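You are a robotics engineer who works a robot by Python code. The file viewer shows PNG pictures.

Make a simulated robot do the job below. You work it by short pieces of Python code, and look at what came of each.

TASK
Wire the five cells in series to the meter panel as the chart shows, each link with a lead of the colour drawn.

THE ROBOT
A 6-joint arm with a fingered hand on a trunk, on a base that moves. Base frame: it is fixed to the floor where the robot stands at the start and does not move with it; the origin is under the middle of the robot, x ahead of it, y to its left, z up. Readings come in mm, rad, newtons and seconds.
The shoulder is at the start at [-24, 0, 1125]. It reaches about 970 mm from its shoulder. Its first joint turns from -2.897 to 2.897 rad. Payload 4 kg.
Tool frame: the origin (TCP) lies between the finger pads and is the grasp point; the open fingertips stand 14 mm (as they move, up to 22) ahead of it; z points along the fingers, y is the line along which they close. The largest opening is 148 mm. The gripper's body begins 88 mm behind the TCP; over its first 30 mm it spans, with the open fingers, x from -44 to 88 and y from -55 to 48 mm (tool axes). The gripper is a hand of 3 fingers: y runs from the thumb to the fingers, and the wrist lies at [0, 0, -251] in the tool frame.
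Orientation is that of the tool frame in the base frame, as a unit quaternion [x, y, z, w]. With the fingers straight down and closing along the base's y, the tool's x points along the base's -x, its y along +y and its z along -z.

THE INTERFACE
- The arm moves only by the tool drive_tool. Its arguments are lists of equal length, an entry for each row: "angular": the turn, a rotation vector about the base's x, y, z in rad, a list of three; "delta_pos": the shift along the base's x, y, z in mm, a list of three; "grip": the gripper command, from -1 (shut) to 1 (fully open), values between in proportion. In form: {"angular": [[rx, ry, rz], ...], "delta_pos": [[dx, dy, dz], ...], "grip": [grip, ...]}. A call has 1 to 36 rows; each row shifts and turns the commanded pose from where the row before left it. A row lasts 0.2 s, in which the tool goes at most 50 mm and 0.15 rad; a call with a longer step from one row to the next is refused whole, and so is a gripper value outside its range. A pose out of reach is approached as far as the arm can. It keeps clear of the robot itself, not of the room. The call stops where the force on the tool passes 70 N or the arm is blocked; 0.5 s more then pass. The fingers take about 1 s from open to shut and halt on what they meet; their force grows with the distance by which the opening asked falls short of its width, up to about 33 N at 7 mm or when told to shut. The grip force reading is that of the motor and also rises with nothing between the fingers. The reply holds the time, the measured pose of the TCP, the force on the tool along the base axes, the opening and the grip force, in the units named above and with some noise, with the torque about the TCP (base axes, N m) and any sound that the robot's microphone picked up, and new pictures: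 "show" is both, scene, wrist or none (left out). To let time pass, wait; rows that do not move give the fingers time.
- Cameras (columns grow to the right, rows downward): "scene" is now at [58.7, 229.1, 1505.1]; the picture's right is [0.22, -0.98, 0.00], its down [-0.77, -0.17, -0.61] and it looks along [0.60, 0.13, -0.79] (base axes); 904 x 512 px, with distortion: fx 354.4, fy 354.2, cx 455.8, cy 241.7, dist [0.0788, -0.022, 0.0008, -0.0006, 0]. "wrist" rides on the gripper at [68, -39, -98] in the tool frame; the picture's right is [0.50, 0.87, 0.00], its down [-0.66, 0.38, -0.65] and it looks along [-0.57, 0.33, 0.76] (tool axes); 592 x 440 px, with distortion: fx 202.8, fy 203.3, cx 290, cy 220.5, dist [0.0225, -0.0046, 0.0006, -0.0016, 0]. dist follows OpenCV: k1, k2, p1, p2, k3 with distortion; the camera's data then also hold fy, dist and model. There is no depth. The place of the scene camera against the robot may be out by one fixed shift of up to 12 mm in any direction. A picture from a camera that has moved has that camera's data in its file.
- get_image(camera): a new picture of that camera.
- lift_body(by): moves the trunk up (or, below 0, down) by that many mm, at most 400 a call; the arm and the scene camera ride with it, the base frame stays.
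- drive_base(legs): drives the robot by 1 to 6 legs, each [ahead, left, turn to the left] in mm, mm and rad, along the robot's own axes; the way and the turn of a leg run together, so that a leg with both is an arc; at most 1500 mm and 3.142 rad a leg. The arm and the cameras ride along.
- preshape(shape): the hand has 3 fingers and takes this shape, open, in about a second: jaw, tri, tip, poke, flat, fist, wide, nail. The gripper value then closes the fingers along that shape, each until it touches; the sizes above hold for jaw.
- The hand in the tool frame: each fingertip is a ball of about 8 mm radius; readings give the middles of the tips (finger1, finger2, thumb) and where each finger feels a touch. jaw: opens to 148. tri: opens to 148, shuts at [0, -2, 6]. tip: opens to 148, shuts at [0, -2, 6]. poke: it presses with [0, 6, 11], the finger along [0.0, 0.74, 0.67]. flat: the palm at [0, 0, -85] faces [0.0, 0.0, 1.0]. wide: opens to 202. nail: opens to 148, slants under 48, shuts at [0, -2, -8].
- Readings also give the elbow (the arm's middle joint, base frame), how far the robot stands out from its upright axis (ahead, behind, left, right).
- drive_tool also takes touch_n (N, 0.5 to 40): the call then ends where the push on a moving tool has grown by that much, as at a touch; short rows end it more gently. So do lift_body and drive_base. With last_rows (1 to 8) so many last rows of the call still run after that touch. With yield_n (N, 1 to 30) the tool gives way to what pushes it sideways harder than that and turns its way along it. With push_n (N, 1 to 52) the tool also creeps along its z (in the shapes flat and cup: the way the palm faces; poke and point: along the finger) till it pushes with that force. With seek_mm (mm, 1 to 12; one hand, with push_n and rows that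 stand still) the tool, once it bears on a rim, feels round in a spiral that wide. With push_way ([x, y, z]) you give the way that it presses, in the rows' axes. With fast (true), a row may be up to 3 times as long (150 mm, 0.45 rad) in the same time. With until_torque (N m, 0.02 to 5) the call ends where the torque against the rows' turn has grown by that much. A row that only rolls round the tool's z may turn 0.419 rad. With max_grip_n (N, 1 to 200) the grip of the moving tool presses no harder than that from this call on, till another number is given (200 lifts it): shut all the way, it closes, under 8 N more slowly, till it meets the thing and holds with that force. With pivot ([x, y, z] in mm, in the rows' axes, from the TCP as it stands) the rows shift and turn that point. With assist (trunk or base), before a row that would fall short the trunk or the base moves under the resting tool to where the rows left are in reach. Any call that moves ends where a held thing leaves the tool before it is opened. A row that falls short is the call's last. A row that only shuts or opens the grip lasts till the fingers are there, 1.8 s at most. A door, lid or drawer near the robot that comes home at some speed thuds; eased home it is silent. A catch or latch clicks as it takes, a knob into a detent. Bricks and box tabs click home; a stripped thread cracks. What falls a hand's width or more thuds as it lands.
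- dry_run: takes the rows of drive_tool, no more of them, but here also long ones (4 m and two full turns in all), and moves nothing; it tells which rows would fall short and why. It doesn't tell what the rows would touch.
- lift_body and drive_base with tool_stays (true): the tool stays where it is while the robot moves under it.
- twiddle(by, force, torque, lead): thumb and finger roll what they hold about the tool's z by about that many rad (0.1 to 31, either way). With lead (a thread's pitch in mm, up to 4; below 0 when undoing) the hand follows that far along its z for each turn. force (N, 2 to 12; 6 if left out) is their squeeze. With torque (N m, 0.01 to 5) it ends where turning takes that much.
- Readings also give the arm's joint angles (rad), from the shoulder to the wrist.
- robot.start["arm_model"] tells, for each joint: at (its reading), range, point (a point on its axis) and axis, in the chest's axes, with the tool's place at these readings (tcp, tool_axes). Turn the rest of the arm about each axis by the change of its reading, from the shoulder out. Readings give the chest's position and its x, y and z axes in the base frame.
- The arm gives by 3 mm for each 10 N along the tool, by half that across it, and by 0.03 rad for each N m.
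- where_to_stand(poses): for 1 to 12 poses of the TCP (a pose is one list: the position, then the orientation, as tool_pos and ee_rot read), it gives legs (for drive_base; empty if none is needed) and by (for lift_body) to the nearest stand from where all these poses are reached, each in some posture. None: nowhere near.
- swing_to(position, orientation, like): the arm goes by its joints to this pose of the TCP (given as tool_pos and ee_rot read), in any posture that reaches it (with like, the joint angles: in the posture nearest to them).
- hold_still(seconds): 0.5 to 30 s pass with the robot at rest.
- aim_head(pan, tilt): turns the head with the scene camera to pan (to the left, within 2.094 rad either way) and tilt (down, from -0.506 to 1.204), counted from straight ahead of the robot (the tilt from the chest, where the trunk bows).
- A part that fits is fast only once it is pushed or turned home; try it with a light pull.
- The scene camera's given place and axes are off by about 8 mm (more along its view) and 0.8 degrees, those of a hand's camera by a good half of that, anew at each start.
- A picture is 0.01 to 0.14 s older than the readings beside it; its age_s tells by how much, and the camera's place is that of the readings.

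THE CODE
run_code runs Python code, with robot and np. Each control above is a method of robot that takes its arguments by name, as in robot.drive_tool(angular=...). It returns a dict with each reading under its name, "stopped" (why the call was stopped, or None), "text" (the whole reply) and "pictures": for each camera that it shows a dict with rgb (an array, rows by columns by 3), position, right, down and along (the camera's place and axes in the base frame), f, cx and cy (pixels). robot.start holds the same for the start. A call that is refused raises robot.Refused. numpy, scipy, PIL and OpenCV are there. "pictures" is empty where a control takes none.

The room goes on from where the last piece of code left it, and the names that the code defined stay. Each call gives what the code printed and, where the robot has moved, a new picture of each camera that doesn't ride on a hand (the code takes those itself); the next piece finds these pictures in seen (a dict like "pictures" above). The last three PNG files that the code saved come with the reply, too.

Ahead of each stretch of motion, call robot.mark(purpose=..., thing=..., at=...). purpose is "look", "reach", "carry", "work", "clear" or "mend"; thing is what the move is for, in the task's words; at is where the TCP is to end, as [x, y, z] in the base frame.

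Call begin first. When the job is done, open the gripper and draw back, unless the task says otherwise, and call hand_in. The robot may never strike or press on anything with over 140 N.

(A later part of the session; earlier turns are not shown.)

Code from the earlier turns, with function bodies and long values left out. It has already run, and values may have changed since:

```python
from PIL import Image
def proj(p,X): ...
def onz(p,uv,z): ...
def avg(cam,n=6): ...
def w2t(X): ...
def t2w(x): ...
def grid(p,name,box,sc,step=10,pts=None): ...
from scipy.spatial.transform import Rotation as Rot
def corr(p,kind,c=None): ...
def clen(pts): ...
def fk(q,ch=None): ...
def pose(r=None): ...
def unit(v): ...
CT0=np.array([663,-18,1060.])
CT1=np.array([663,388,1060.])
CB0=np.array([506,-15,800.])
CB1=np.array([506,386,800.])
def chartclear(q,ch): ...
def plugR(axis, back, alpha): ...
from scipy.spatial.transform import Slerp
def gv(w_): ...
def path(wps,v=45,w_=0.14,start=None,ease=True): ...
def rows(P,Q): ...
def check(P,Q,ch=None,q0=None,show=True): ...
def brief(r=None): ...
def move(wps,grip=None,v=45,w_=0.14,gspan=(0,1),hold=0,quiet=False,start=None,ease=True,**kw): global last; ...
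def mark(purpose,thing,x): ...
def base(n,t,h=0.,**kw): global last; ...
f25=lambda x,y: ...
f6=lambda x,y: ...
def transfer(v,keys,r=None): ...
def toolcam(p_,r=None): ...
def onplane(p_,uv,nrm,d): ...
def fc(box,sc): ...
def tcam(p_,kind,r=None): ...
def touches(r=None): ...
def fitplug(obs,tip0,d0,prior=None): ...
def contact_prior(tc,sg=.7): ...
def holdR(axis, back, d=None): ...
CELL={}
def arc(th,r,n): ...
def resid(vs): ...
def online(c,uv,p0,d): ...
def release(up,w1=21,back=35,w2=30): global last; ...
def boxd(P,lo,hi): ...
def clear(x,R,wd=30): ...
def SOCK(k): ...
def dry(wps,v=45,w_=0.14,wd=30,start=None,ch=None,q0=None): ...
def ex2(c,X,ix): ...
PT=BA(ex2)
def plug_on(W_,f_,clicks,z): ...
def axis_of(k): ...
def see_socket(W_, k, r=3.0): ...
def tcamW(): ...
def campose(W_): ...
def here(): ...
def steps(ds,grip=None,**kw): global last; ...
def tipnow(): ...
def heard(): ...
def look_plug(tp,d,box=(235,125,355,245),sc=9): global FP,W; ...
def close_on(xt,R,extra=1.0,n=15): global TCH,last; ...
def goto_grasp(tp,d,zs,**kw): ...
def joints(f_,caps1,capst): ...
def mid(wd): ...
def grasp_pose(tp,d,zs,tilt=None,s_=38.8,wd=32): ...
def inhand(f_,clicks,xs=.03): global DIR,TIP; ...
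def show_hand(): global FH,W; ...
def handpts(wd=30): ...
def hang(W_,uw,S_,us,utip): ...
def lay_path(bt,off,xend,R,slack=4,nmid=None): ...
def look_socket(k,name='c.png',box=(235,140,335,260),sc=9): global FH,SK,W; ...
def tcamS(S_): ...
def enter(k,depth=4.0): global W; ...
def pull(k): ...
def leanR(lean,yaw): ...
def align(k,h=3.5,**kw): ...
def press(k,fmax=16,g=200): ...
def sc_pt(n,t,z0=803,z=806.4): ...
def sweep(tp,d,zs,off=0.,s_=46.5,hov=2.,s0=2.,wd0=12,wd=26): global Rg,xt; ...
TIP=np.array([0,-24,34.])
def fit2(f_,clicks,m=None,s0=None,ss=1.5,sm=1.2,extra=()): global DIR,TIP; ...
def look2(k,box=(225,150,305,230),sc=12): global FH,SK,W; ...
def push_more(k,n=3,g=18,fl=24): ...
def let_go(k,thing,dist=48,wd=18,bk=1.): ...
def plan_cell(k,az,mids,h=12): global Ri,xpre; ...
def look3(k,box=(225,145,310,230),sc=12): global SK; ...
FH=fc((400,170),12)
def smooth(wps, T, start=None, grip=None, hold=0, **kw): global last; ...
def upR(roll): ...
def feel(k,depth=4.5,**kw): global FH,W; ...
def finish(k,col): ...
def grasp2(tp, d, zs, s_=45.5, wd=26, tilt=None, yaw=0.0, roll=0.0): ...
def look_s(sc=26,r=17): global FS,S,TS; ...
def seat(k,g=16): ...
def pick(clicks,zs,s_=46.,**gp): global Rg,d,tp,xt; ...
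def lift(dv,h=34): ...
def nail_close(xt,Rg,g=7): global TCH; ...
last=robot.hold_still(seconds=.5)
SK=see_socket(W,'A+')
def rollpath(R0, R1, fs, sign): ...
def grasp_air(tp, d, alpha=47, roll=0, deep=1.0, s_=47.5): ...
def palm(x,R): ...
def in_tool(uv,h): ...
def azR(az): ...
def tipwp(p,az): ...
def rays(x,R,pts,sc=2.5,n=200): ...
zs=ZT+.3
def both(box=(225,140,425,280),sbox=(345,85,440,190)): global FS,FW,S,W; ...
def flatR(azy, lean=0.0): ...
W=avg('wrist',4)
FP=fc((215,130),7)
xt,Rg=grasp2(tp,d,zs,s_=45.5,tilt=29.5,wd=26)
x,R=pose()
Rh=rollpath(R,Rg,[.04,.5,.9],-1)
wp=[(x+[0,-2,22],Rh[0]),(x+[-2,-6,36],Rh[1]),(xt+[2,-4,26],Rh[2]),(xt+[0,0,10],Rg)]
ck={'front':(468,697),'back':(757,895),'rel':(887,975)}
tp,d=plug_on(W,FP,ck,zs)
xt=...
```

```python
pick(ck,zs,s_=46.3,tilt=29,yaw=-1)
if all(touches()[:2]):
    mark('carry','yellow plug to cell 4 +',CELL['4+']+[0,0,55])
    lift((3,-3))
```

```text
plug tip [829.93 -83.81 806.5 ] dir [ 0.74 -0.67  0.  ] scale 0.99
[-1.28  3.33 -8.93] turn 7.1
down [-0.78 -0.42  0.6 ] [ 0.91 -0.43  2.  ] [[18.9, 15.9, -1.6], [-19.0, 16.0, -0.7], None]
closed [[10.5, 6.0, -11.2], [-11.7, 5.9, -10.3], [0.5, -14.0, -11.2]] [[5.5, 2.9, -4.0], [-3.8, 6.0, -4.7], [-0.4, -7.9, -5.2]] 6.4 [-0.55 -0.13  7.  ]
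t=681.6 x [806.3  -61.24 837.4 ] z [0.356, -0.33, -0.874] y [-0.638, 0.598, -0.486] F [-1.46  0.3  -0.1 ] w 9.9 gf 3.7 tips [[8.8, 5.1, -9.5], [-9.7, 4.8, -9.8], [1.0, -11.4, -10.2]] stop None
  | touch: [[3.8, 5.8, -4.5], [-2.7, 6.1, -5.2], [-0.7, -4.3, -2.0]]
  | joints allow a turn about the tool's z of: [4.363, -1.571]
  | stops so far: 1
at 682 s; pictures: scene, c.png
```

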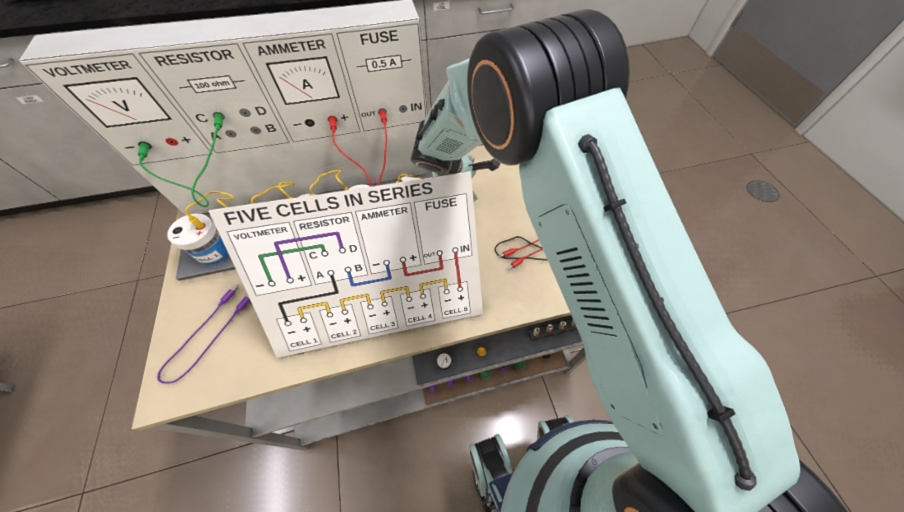

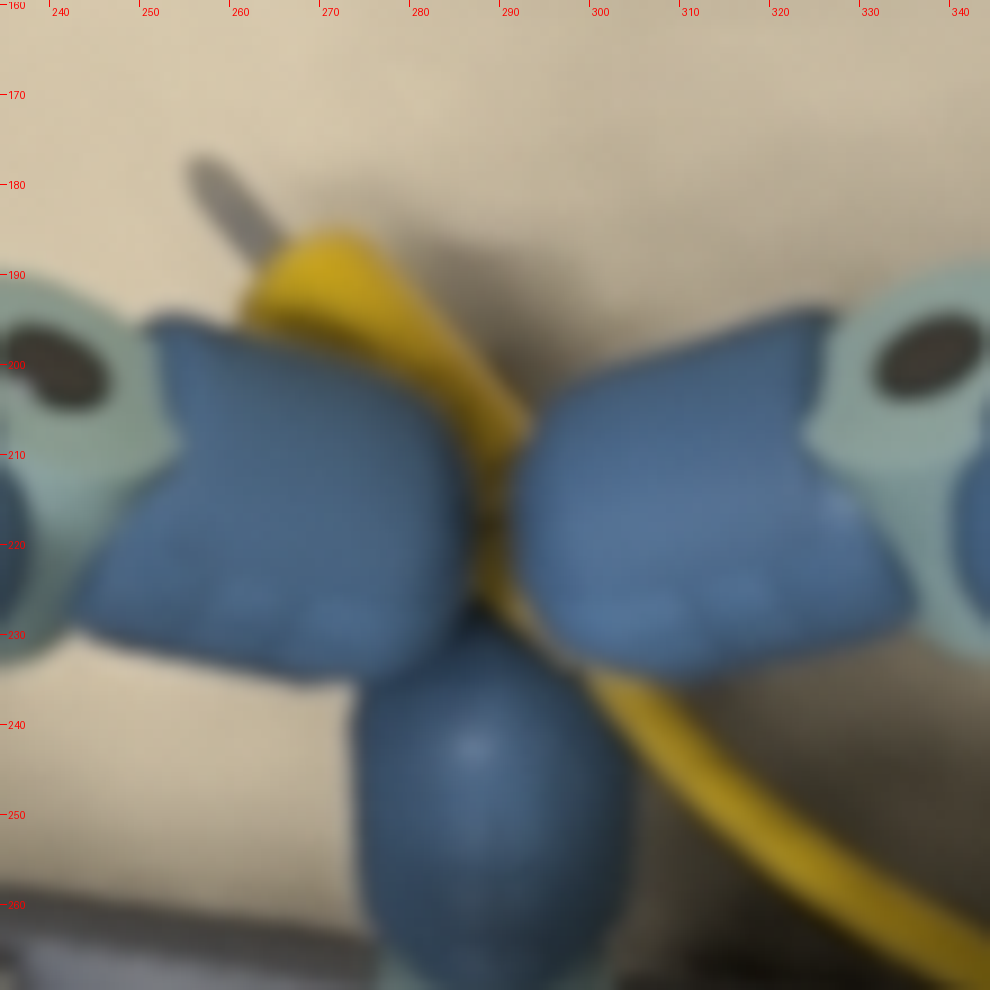

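```python
S=avg('scene',10); cs=corr(S,'s'); P=proj(cs,np.array([PT[k] for k in ('chBL','chBR','chTL','chTR')])); print(P)
grid(S,'s.png',(190,100,510,370),4,20,P)
grid(S,'c.png',(400,120,510,210),9,10,P)
print(last['text'])
```

```text
[[276.95 357.13]
 [479.29 306.22]
 [202.93 210.44]
 [463.63 164.13]]
time: 681.6
tool_pos: [721.4, 365.3, 837.4]
ee_rot: [-0.61, 0.752, -0.194, 0.159]
force: [-1.4, -0.5, -0.1]
torque: [0.0, 0.0, 0.04]
grip_width: 9.9
gripper_force: 3.7
shape: nail
fingertips: [[8.8, 5.1, -9.5], [-9.7, 4.8, -9.8], [1.0, -11.4, -10.2]]
touch: [[3.8, 5.8, -4.5], [-2.7, 6.1, -5.2], [-0.7, -4.3, -2.0]]
joint angles: [-0.194, 0.84, 0.0, 1.532, -0.962, 0.529, -1.381]
elbow: [427.8, 228.5, 1312.0]
joints allow a turn about the tool's z of: [4.363, -1.571]
trunk travel left (down, up): [-278.0, 39.0]
robot x, y, heading: [205.3, 18.6, 0.549]
stands out: [659.0, 276.0, 348.0, 260.0]
chest position: [155.8, -8.0, 1132.3]
chest axes: [[0.8494, 0.5117, -0.1292], [-0.5161, 0.8566, 0.0], [0.1107, 0.0667, 0.9916]]
head pan, tilt: [-0.25, 0.998]
stops so far: 1
at 682 s; pictures: s.png, c.png
```

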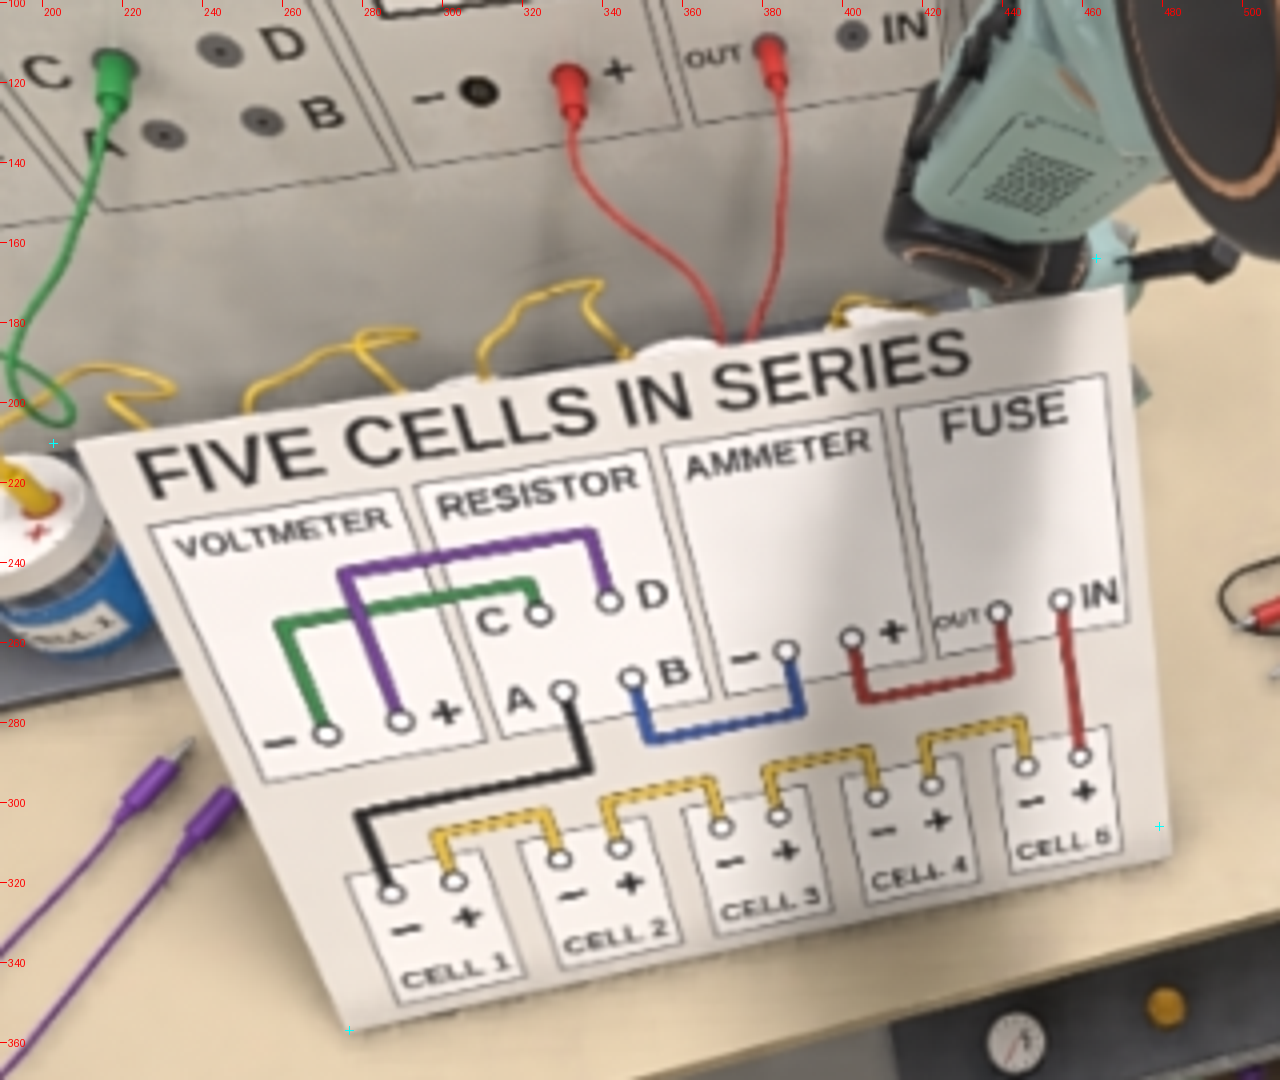

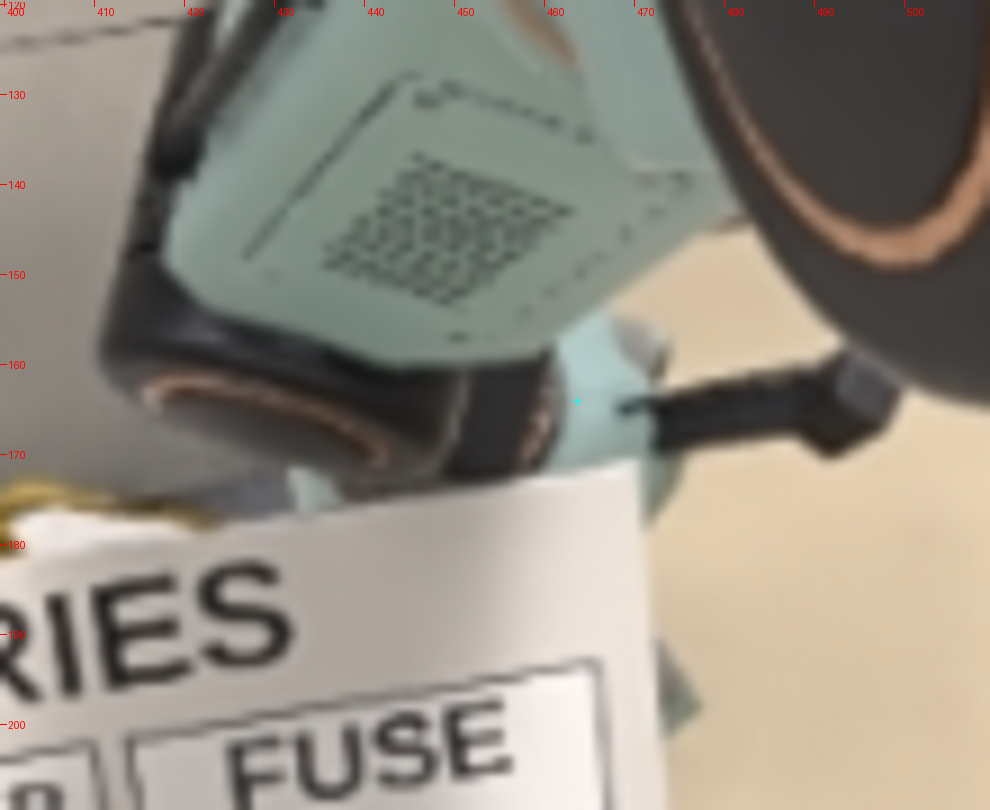

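```python
print('BR',w2t(onz(cs,(482,313.7),810.8)),'was',w2t(PT['chBR']),'BL',w2t(onz(cs,(276,357.3),810.8)),'TR',w2t(onz(cs,(470,170.7),1065.5)),'was',w2t(PT['chTR']),'TL',w2t(onz(cs,(208,209.5),1065.5)),'was',w2t(PT['chTL']))
```

```text
BR [484.96 -13.14 810.8 ] was [501.66 -12.47 810.83] BL [503.33 381.93 810.8 ] TR [ 636.41  -22.03 1065.5 ] was [ 653.45  -15.8  1065.48] TL [ 655.18  375.83 1065.5 ] was [ 655.06  382.52 1065.5 ]
at 682 s; pictures: none, as the robot has not moved
```

```python
def wrist_frame(q,ch=None):
    q=np.array(q,float); x,R,pts=fk(q,ch); q2=q.copy(); q2[5]+=1e-3; a=Rot.from_matrix(fk(q2,ch)[1]@R.T).as_rotvec()*1e3
    return pts[5],unit(a),R[:,2],unit(pts[5]-pts[4])
w,a,zt,fa=wrist_frame(last['joint angles']); print(w,a,zt,fa,pose()[0]-251*pose()[1][:,2])
pp=[w]+[w+a*L for L in (-70,-60,-50,-40,40,50,60,70)]+[w+zt*L for L in (30,60)]
print(np.round(proj(cs,t2w(np.array(pp)))))
grid(S,'c.png',(390,90,500,200),9,10,proj(cs,t2w(np.array(pp))))
E0=np.array([636.4,-22,1065.5]);E1=np.array([655.2,375.8,1065.5]); u=np.linspace(0,1,400)[:,None]; E=E0+(E1-E0)*u; i=np.linalg.norm(E-w,axis=1).argmin(); v=E[i]-w
print('edge from wrist',v,np.linalg.norm(v),'along axis',v@a,'along tool',v@zt,'radial',np.linalg.norm(v-a*(v@a)))
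```

```text
[ 715.63   21.35 1055.74] [-0.76  0.45 -0.48] [ 0.36 -0.33 -0.87] [ 0.58  0.13 -0.8 ] [ 716.9    21.58 1056.83]
[[434. 147.]
 [444. 109.]
 [442. 114.]
 [441. 120.]
 [439. 125.]
 [428. 169.]
 [427. 174.]
 [426. 180.]
 [424. 185.]
 [439. 153.]
 [443. 159.]]
edge from wrist [-77.02   3.51   9.76] 77.71426146797397 along axis 55.08757507710534 along tool -37.05108639684293 radial 54.816653561093155
at 682 s; pictures: c.png
```

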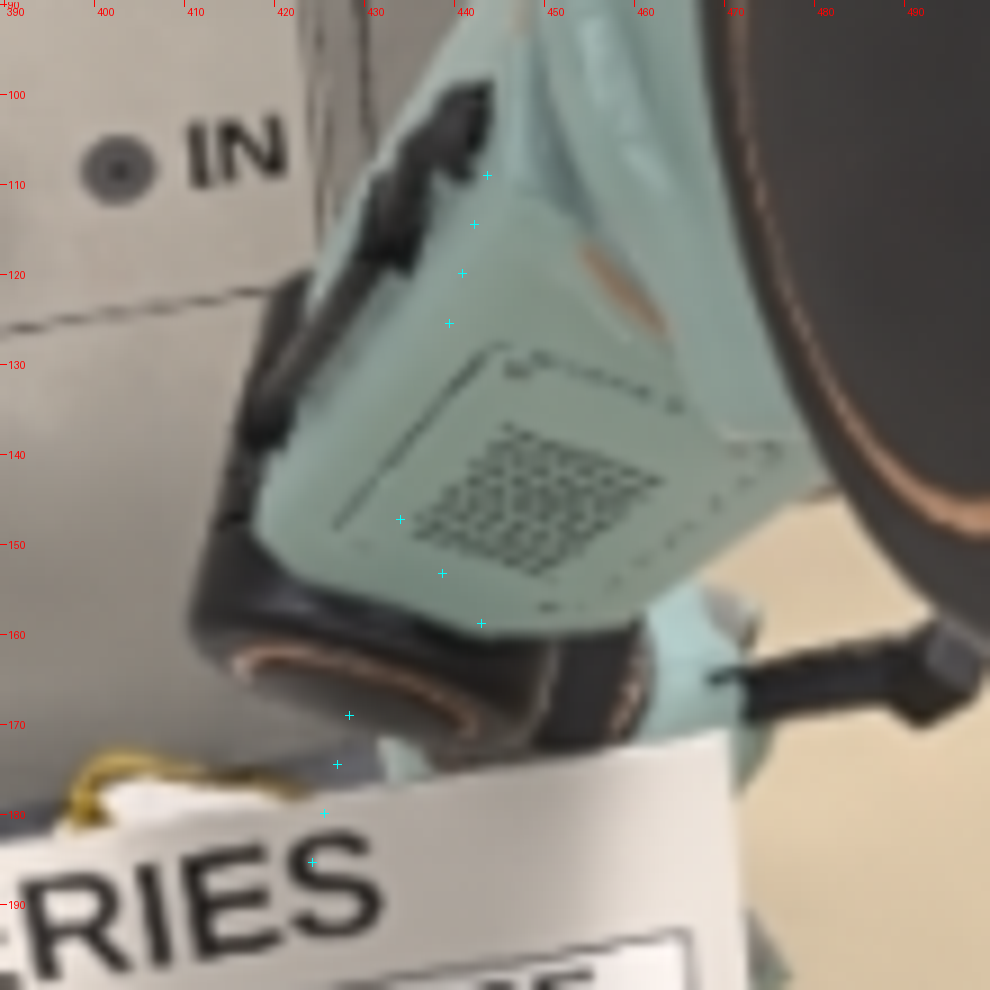

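```python
print(CT0,CT1,CB0,CB1)
CH_NEW=dict(TR=np.array([636.4,-22,1065.5]),TL=np.array([655.2,377,1065.5]))
fit2(FH,{'tip':(203,172),'front':(305,285)},s0=45.5,ss=1.)
x,R=pose(); Ra=azR(-88); Ri=azR(-114); xpre=CELL['4+']+[0,0,22]-azR(-104)@TIP
Rh=Slerp([0,1],Rot.from_matrix([R,Ra]))([.3,.7]).as_matrix()
wp=[((803,-66,885),Rh[0]),((775,-45,980),Rh[1]),((764,55,1014),Ra),((768,140,1004),azR(-92)),(xpre,azR(-104))]
o=dry(wp,v=22,w_=.1,wd=6); print(o[:,2])
```

```text
[ 663.  -18. 1060.] [ 663.  388. 1060.] [506. -15. 800.] [506. 386. 800.]
tip [ -3.54 -23.97  30.68] dir [-0.095, -0.631, 0.77] alpha 39.6 res [-0.3 -0.5  0.9  1.3 -0.   0.5 -0.4 -0.3  1.1] sd [0.81 0.4  1.24]
s 46.6
rows 24 ikerr 0.0 maxdq 0.20 chart fore/hand 41 54 q min [-0.19, 0.68, 1.26, -0.96, 0.53, -2.03] max [0.08, 0.84, 1.53, 0.94, 1.19, -1.39] end [-0.16, 0.69, 1.48, 0.94, 0.79, -1.69]
{'panel': (60, 7, 6), 'chart': (-2, 15, 22), 'table': (34, 0, 0), 'lids': (11, 9, 0), 'plugs': (21, 12, 24)}
every row is in reach
[ 41.  49.  66.  84. 101. 119. 138. 157. 175. 191. 206. 217. 225. 226.
 223. 218. 210. 200. 190. 182. 175. 169. 149. 127. 119.]
at 682 s; pictures: scene
```

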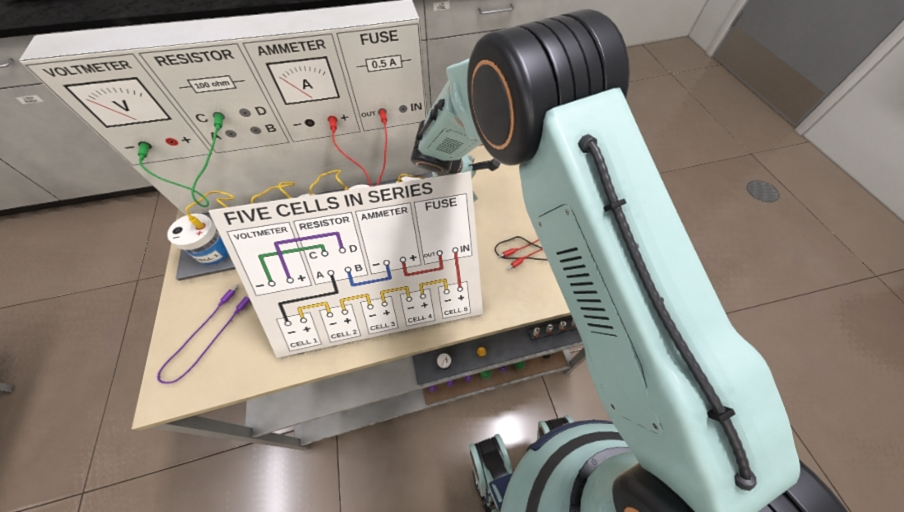

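```python
R1=Slerp([0,1],Rot.from_matrix([R,Ra]))([.1]).as_matrix()[0]
move([(x+[0,-2,12],R1)],v=5,w_=.04,ease=False,hold=2,max_grip_n=9); show_hand()
```

```text
t=683.5 x [805.02 -63.16 849.4 ] z [0.283, -0.256, -0.924] y [-0.608, 0.698, -0.379] F [ 0.51 -0.31 -0.4 ] w 5.0 gf 3.7 tips [[8.5, 3.5, -8.4], [-8.6, 3.9, -9.2], [0.0, -8.5, -9.4]] stop None
  | mean force: [-0.24, -0.13, -0.19]
  | touch: [[3.1, 4.0, -5.6], [-2.9, 4.0, -4.4], -]
  | joints allow a turn about the tool's z of: [4.538, -1.396]
  | stops so far: 1
at 683 s; pictures: scene, c.png
```

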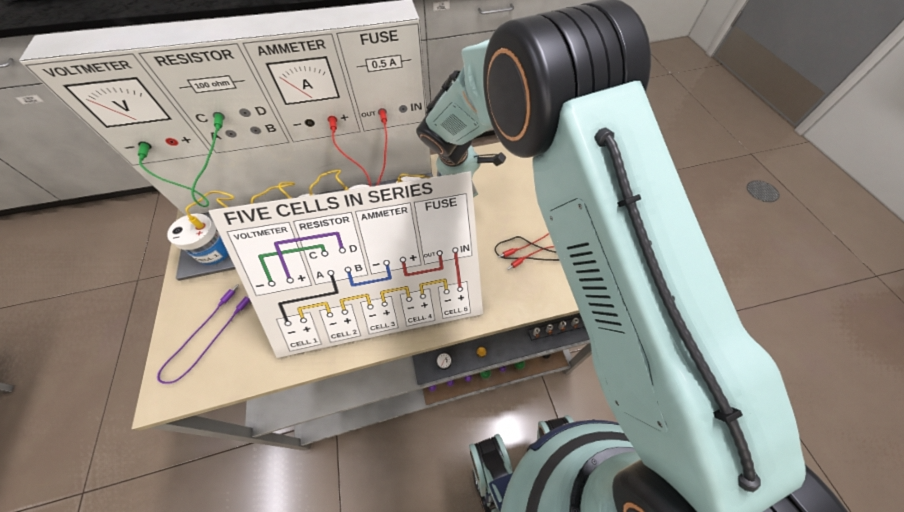

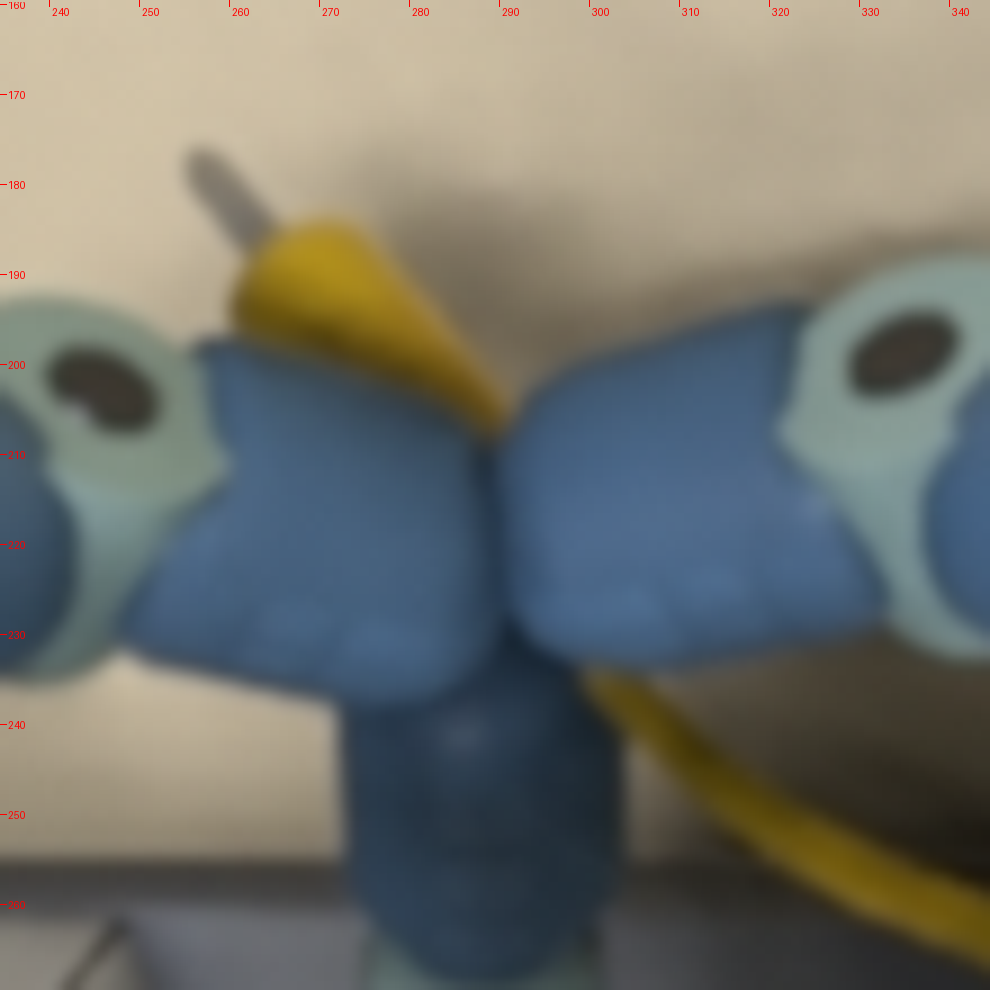

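```python
fit2(FH,{'tip':(202,166),'front':(300,275)},s0=47,ss=.8)
x,R=pose(); Ra=azR(-88); xpre=CELL['4+']+[2,2,26]-azR(-102)@TIP
Rh=Slerp([0,1],Rot.from_matrix([R,Ra]))([.25,.68]).as_matrix()
wp=[((800,-66,895),Rh[0]),((775,-45,980),Rh[1]),((764,55,1014),Ra),((768,140,1004),azR(-92)),(xpre,azR(-102))]
o=dry(wp,v=22,w_=.1,wd=6)
move(wp,v=22,w_=.1,hold=2,max_grip_n=10)
look3('4+',(230,115,330,215),10)
Q=avg('wrist',3); Image.fromarray(np.clip((Q['rgb'].astype(float)/255)**.7*285,0,255).astype(np.uint8)).resize((1480,1100),Image.BICUBIC).save('w.png')
```

```text
tip [ -4.43 -23.89  33.1 ] dir [-0.11, -0.583, 0.805] alpha 36.4 res [-0.1 -0.5  0.3  1.1 -0.   0.6 -0.2 -0.1  0.5] sd [0.68 0.38 0.99]
s 47.4
rows 22 ikerr 0.0 maxdq 0.17 chart fore/hand 68 74 q min [-0.18, 0.67, 1.26, -0.64, 0.55, -1.98] max [0.06, 0.82, 1.48, 0.81, 1.18, -1.55] end [-0.18, 0.7, 1.41, 0.81, 0.82, -1.55]
{'panel': (58, 7, 22), 'chart': (-3, 15, 20), 'table': (47, 0, 0), 'lids': (33, 9, 0), 'plugs': (29, 12, 22)}
every row is in reach
t=688.6 x [776.17 161.59 966.6 ] z [0.123, 0.581, -0.804] y [0.347, 0.734, 0.584] F [1.25 0.53 0.3 ] w 1.6 gf 6.5 tips [[7.6, 3.1, -7.9], [-8.7, 4.1, -7.8], [-0.3, -8.0, -10.4]] stop None
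  | mean force: [-0.05, 0.22, 0.45]
  | touch: [[2.9, 3.2, -4.0], [-2.7, 3.0, -4.0], -]
  | joints allow a turn about the tool's z of: [4.538, -1.396]
  | stops so far: 1
socket [774.  162.8 900. ] off [-0.1  2.2  0. ] [[2.9, 3.2, -4.0], [-2.7, 3.0, -4.0], None]
pred [[274.0, 632.0], [385.0, 765.0], [607.0, 1027.0], [703.0, 1141.0]] sock [[119.0, 434.0]] tip-SK [ 1.15 -0.13 24.53]
at 689 s; pictures: scene, c.png, w.png
```

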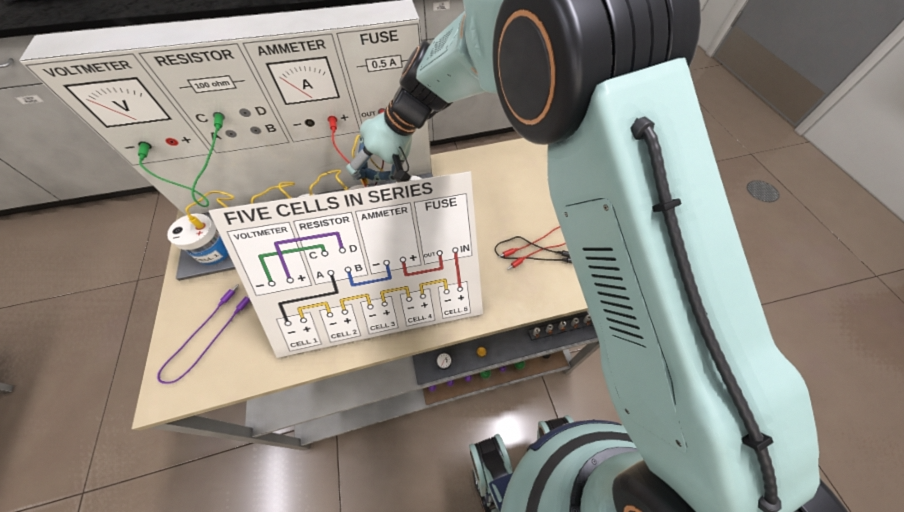

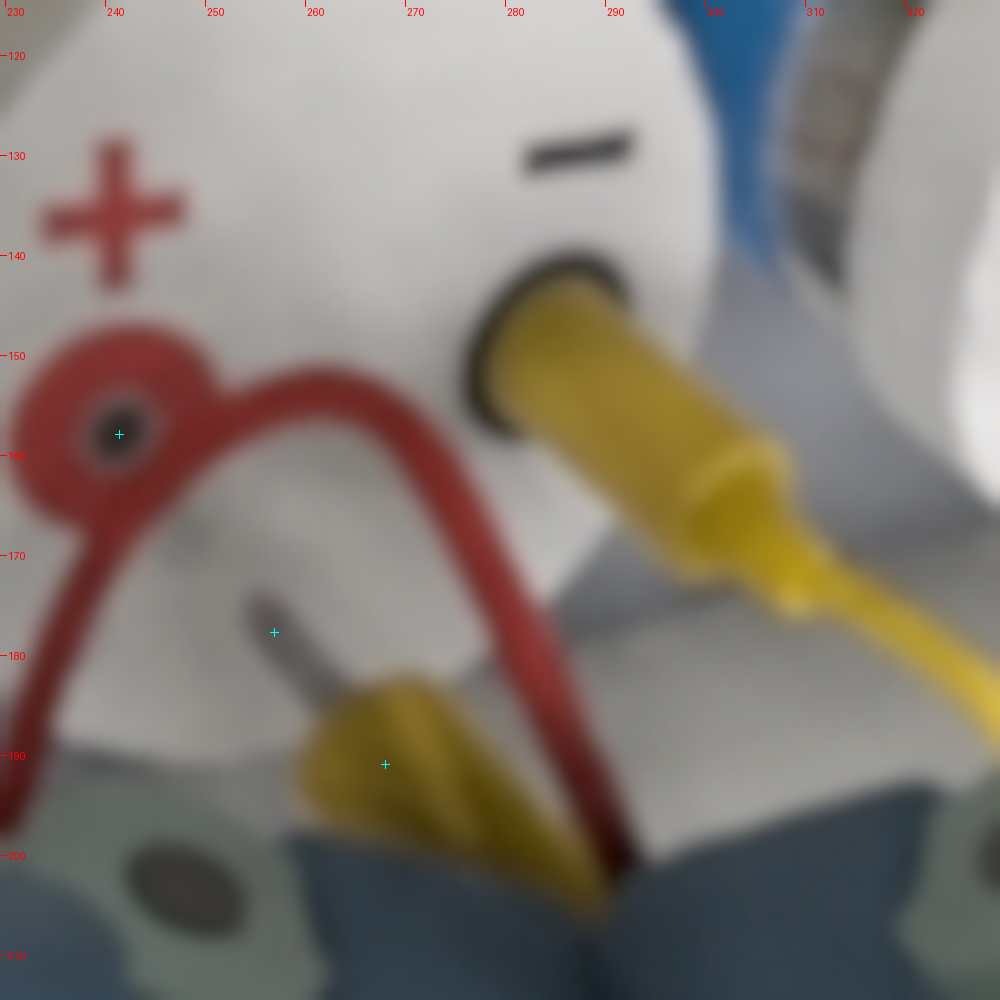

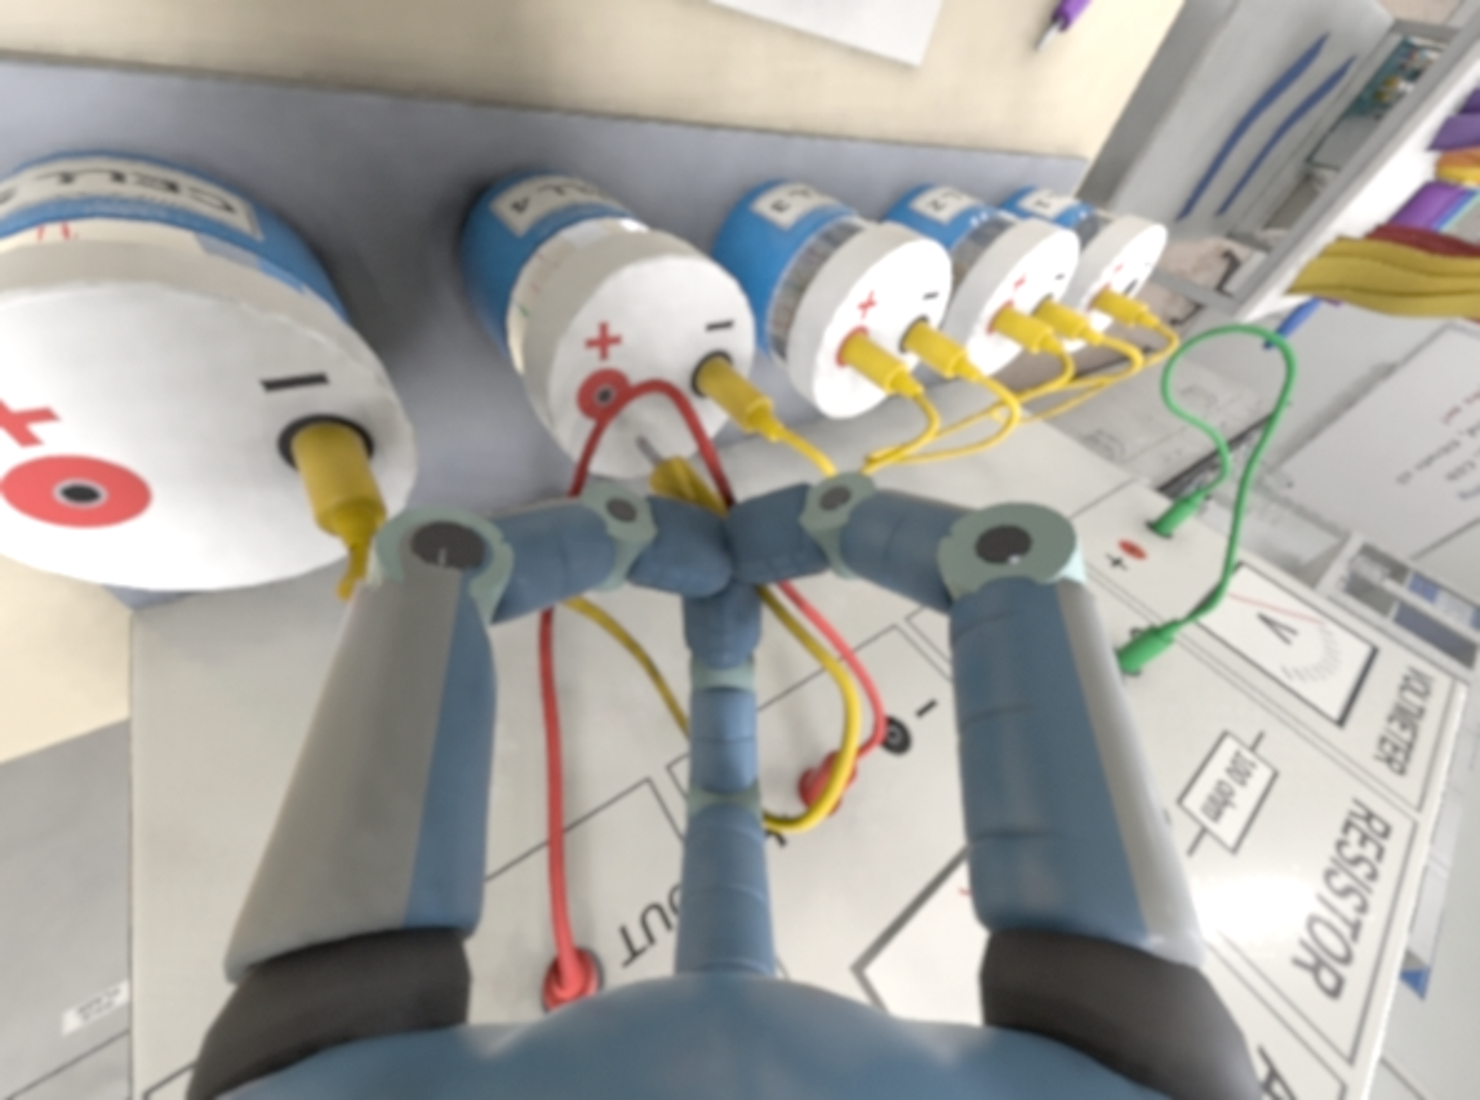

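```python
fit2(FH,{'tip':(258,606),'front':(372,752)},s0=47.3,ss=.8)
x,R=here(); wp=[tipwp(SK+[3,0,13],-107),tipwp(SK+[0,0,5.5],-113)]
o=dry(wp,v=7,w_=.06,wd=6,start=(x,R)); print(clear(wp[-1][0]-[0,0,22],wp[-1][1],6))
move(wp,v=7,w_=.06,start=(x,R),ease=False,hold=2)
look3('4+',(230,135,320,225),11)
```

```text
tip [ -3.23 -25.64  33.19] dir [-0.063, -0.611, 0.789] alpha 37.9 res [ 0.   0.2 -0.1 -0.5 -0.  -0.3  0.1  0.  -0.2] sd [0.69 0.37 1.02]
s 47.1
rows 5 ikerr 0.0 maxdq 0.06 chart fore/hand 99 73 q min [-0.2, 0.67, 1.42, 0.82, 0.62, -1.66] max [-0.18, 0.7, 1.56, 0.99, 0.82, -1.56] end [-0.2, 0.67, 1.56, 0.99, 0.62, -1.66]
{'panel': (59, 7, 0), 'chart': (6, 15, 0), 'table': (132, 11, 5), 'lids': (34, 11, 5), 'plugs': (18, 12, 3)}
{'panel': (66, 7), 'chart': (19, 15), 'table': (110, 11), 'lids': (15, 11), 'plugs': (17, 12)}
t=689.8 x [773.83 163.13 947.6 ] z [0.24, 0.565, -0.79] y [0.403, 0.682, 0.61] F [-0.46 -0.19  0.  ] w 1.6 gf 7.3 tips [[7.6, 3.1, -7.9], [-8.7, 4.1, -7.8], [-0.3, -8.0, -10.4]] stop None
  | mean force: [0.21, -0.34, -0.29]
  | touch: [[3.4, 3.4, -3.8], [-3.5, 2.8, -4.0], -]
  | joints allow a turn about the tool's z of: [4.538, -1.222]
  | stops so far: 1
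socket [775.1 162.4 900. ] off [1.  1.8 0. ] [[3.4, 3.4, -3.8], [-3.5, 2.8, -4.0], None]
pred [[284.0, 448.0], [408.0, 603.0], [652.0, 907.0], [756.0, 1036.0]] sock [[235.0, 402.0]] tip-SK [-0.69  0.33  5.97]
at 690 s; pictures: scene, c.png
```

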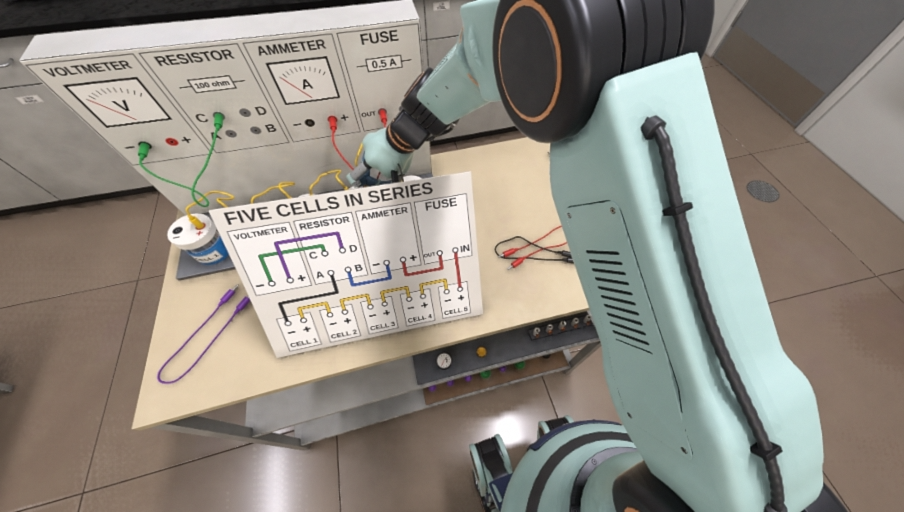

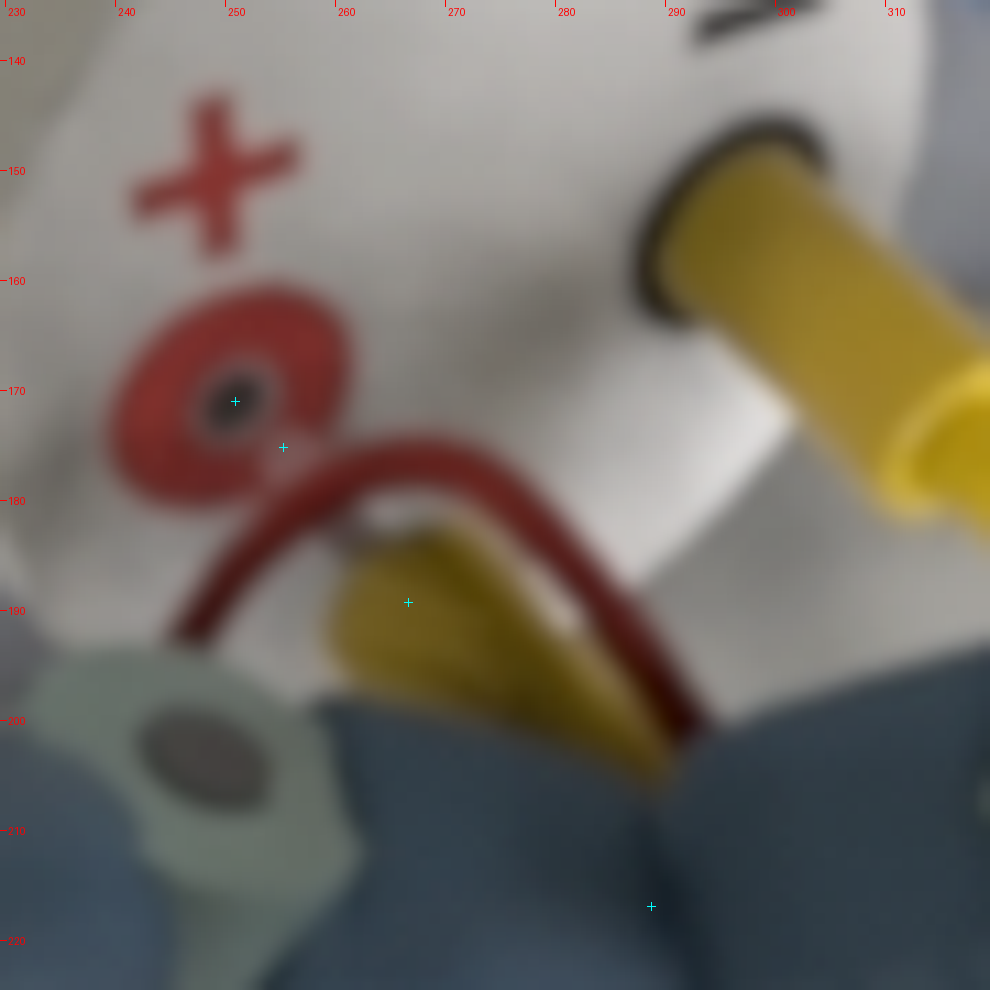

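```python
x,R=here(); mark('work','yellow plug into cell 4 +',SK-[0,0,15.5]-R@TIP)
feel('4+')
```

```text
lat [ 0.69 -0.33  0.  ] h 6.0
tip-socket [-1.58 -0.97 -4.1 ] F [0.74 0.25 2.9 ] None [[3.0, 2.6, -4.2], [-3.3, 4.2, -1.7], [1.0, -0.8, -5.8]]
at 692 s; pictures: scene, c.png
```

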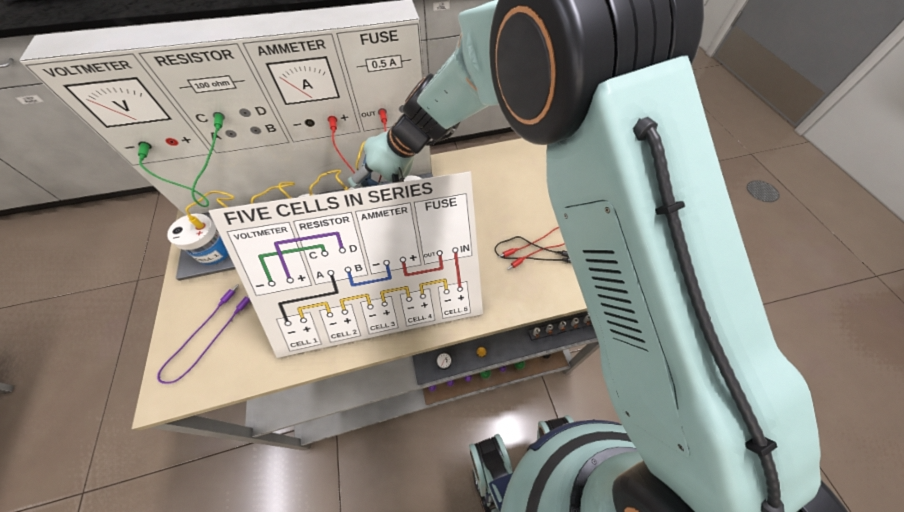

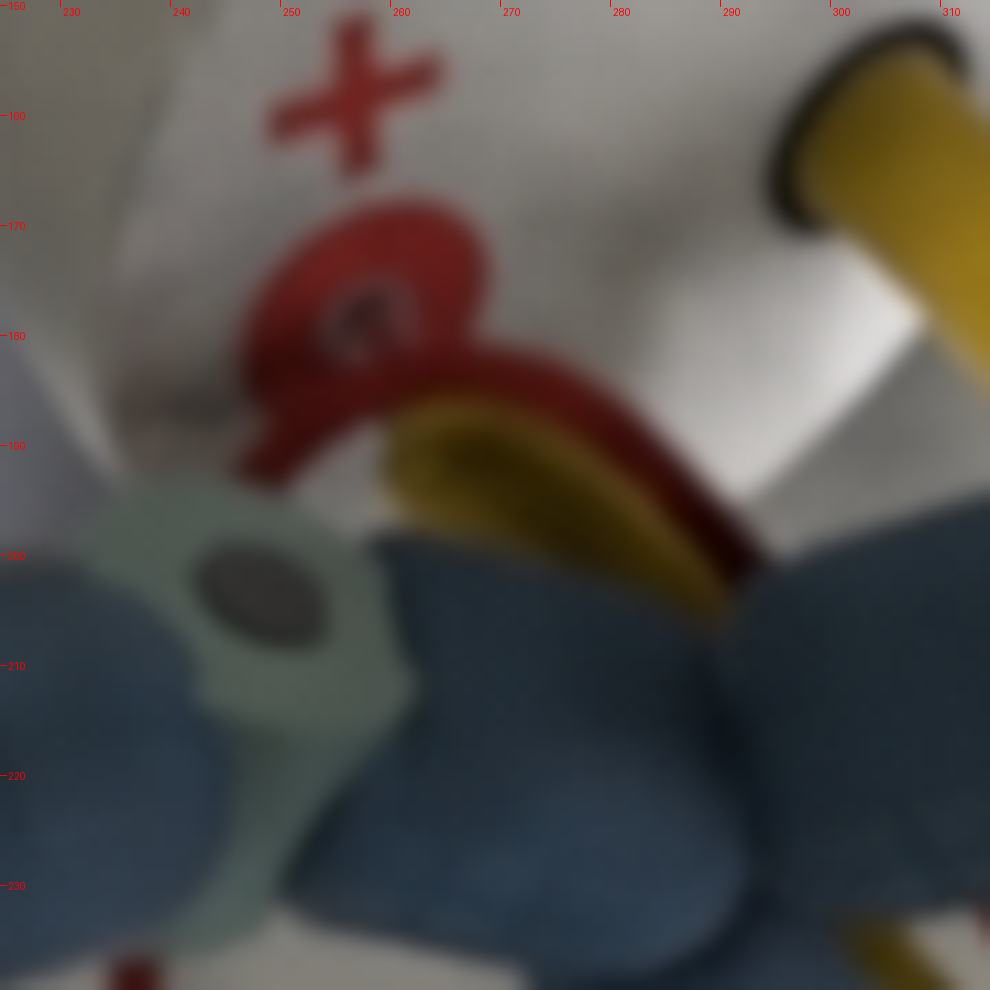

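```python
finish('4+','yellow')
Q=avg('wrist',3); Image.fromarray(np.clip((Q['rgb'].astype(float)/255)**.7*285,0,255).astype(np.uint8)).resize((1480,1100),Image.BICUBIC).save('c.png')
```

```text
depth 9.7 F [-1.05 -1.35 16.5 ] None [] [[2.7, 4.3, -2.8], [-3.4, 4.6, -2.9], [0.8, -0.1, -4.9]]
depth 11.7 F [-1.9   0.33 17.5 ] [] [[3.3, 3.9, -3.9], [-2.5, 3.7, -2.4], [0.1, 0.0, -5.9]]
depth 15.5 F [-0.52 -1.44 11.2 ] ['heard: snap'] [[3.1, 3.9, -2.6], [-3.3, 4.3, -3.3], [-0.3, -0.5, -4.7]]
snap True
pull 2.8 N, moved 1.4 []
True
at 698 s; pictures: scene, w.png, c.png
```

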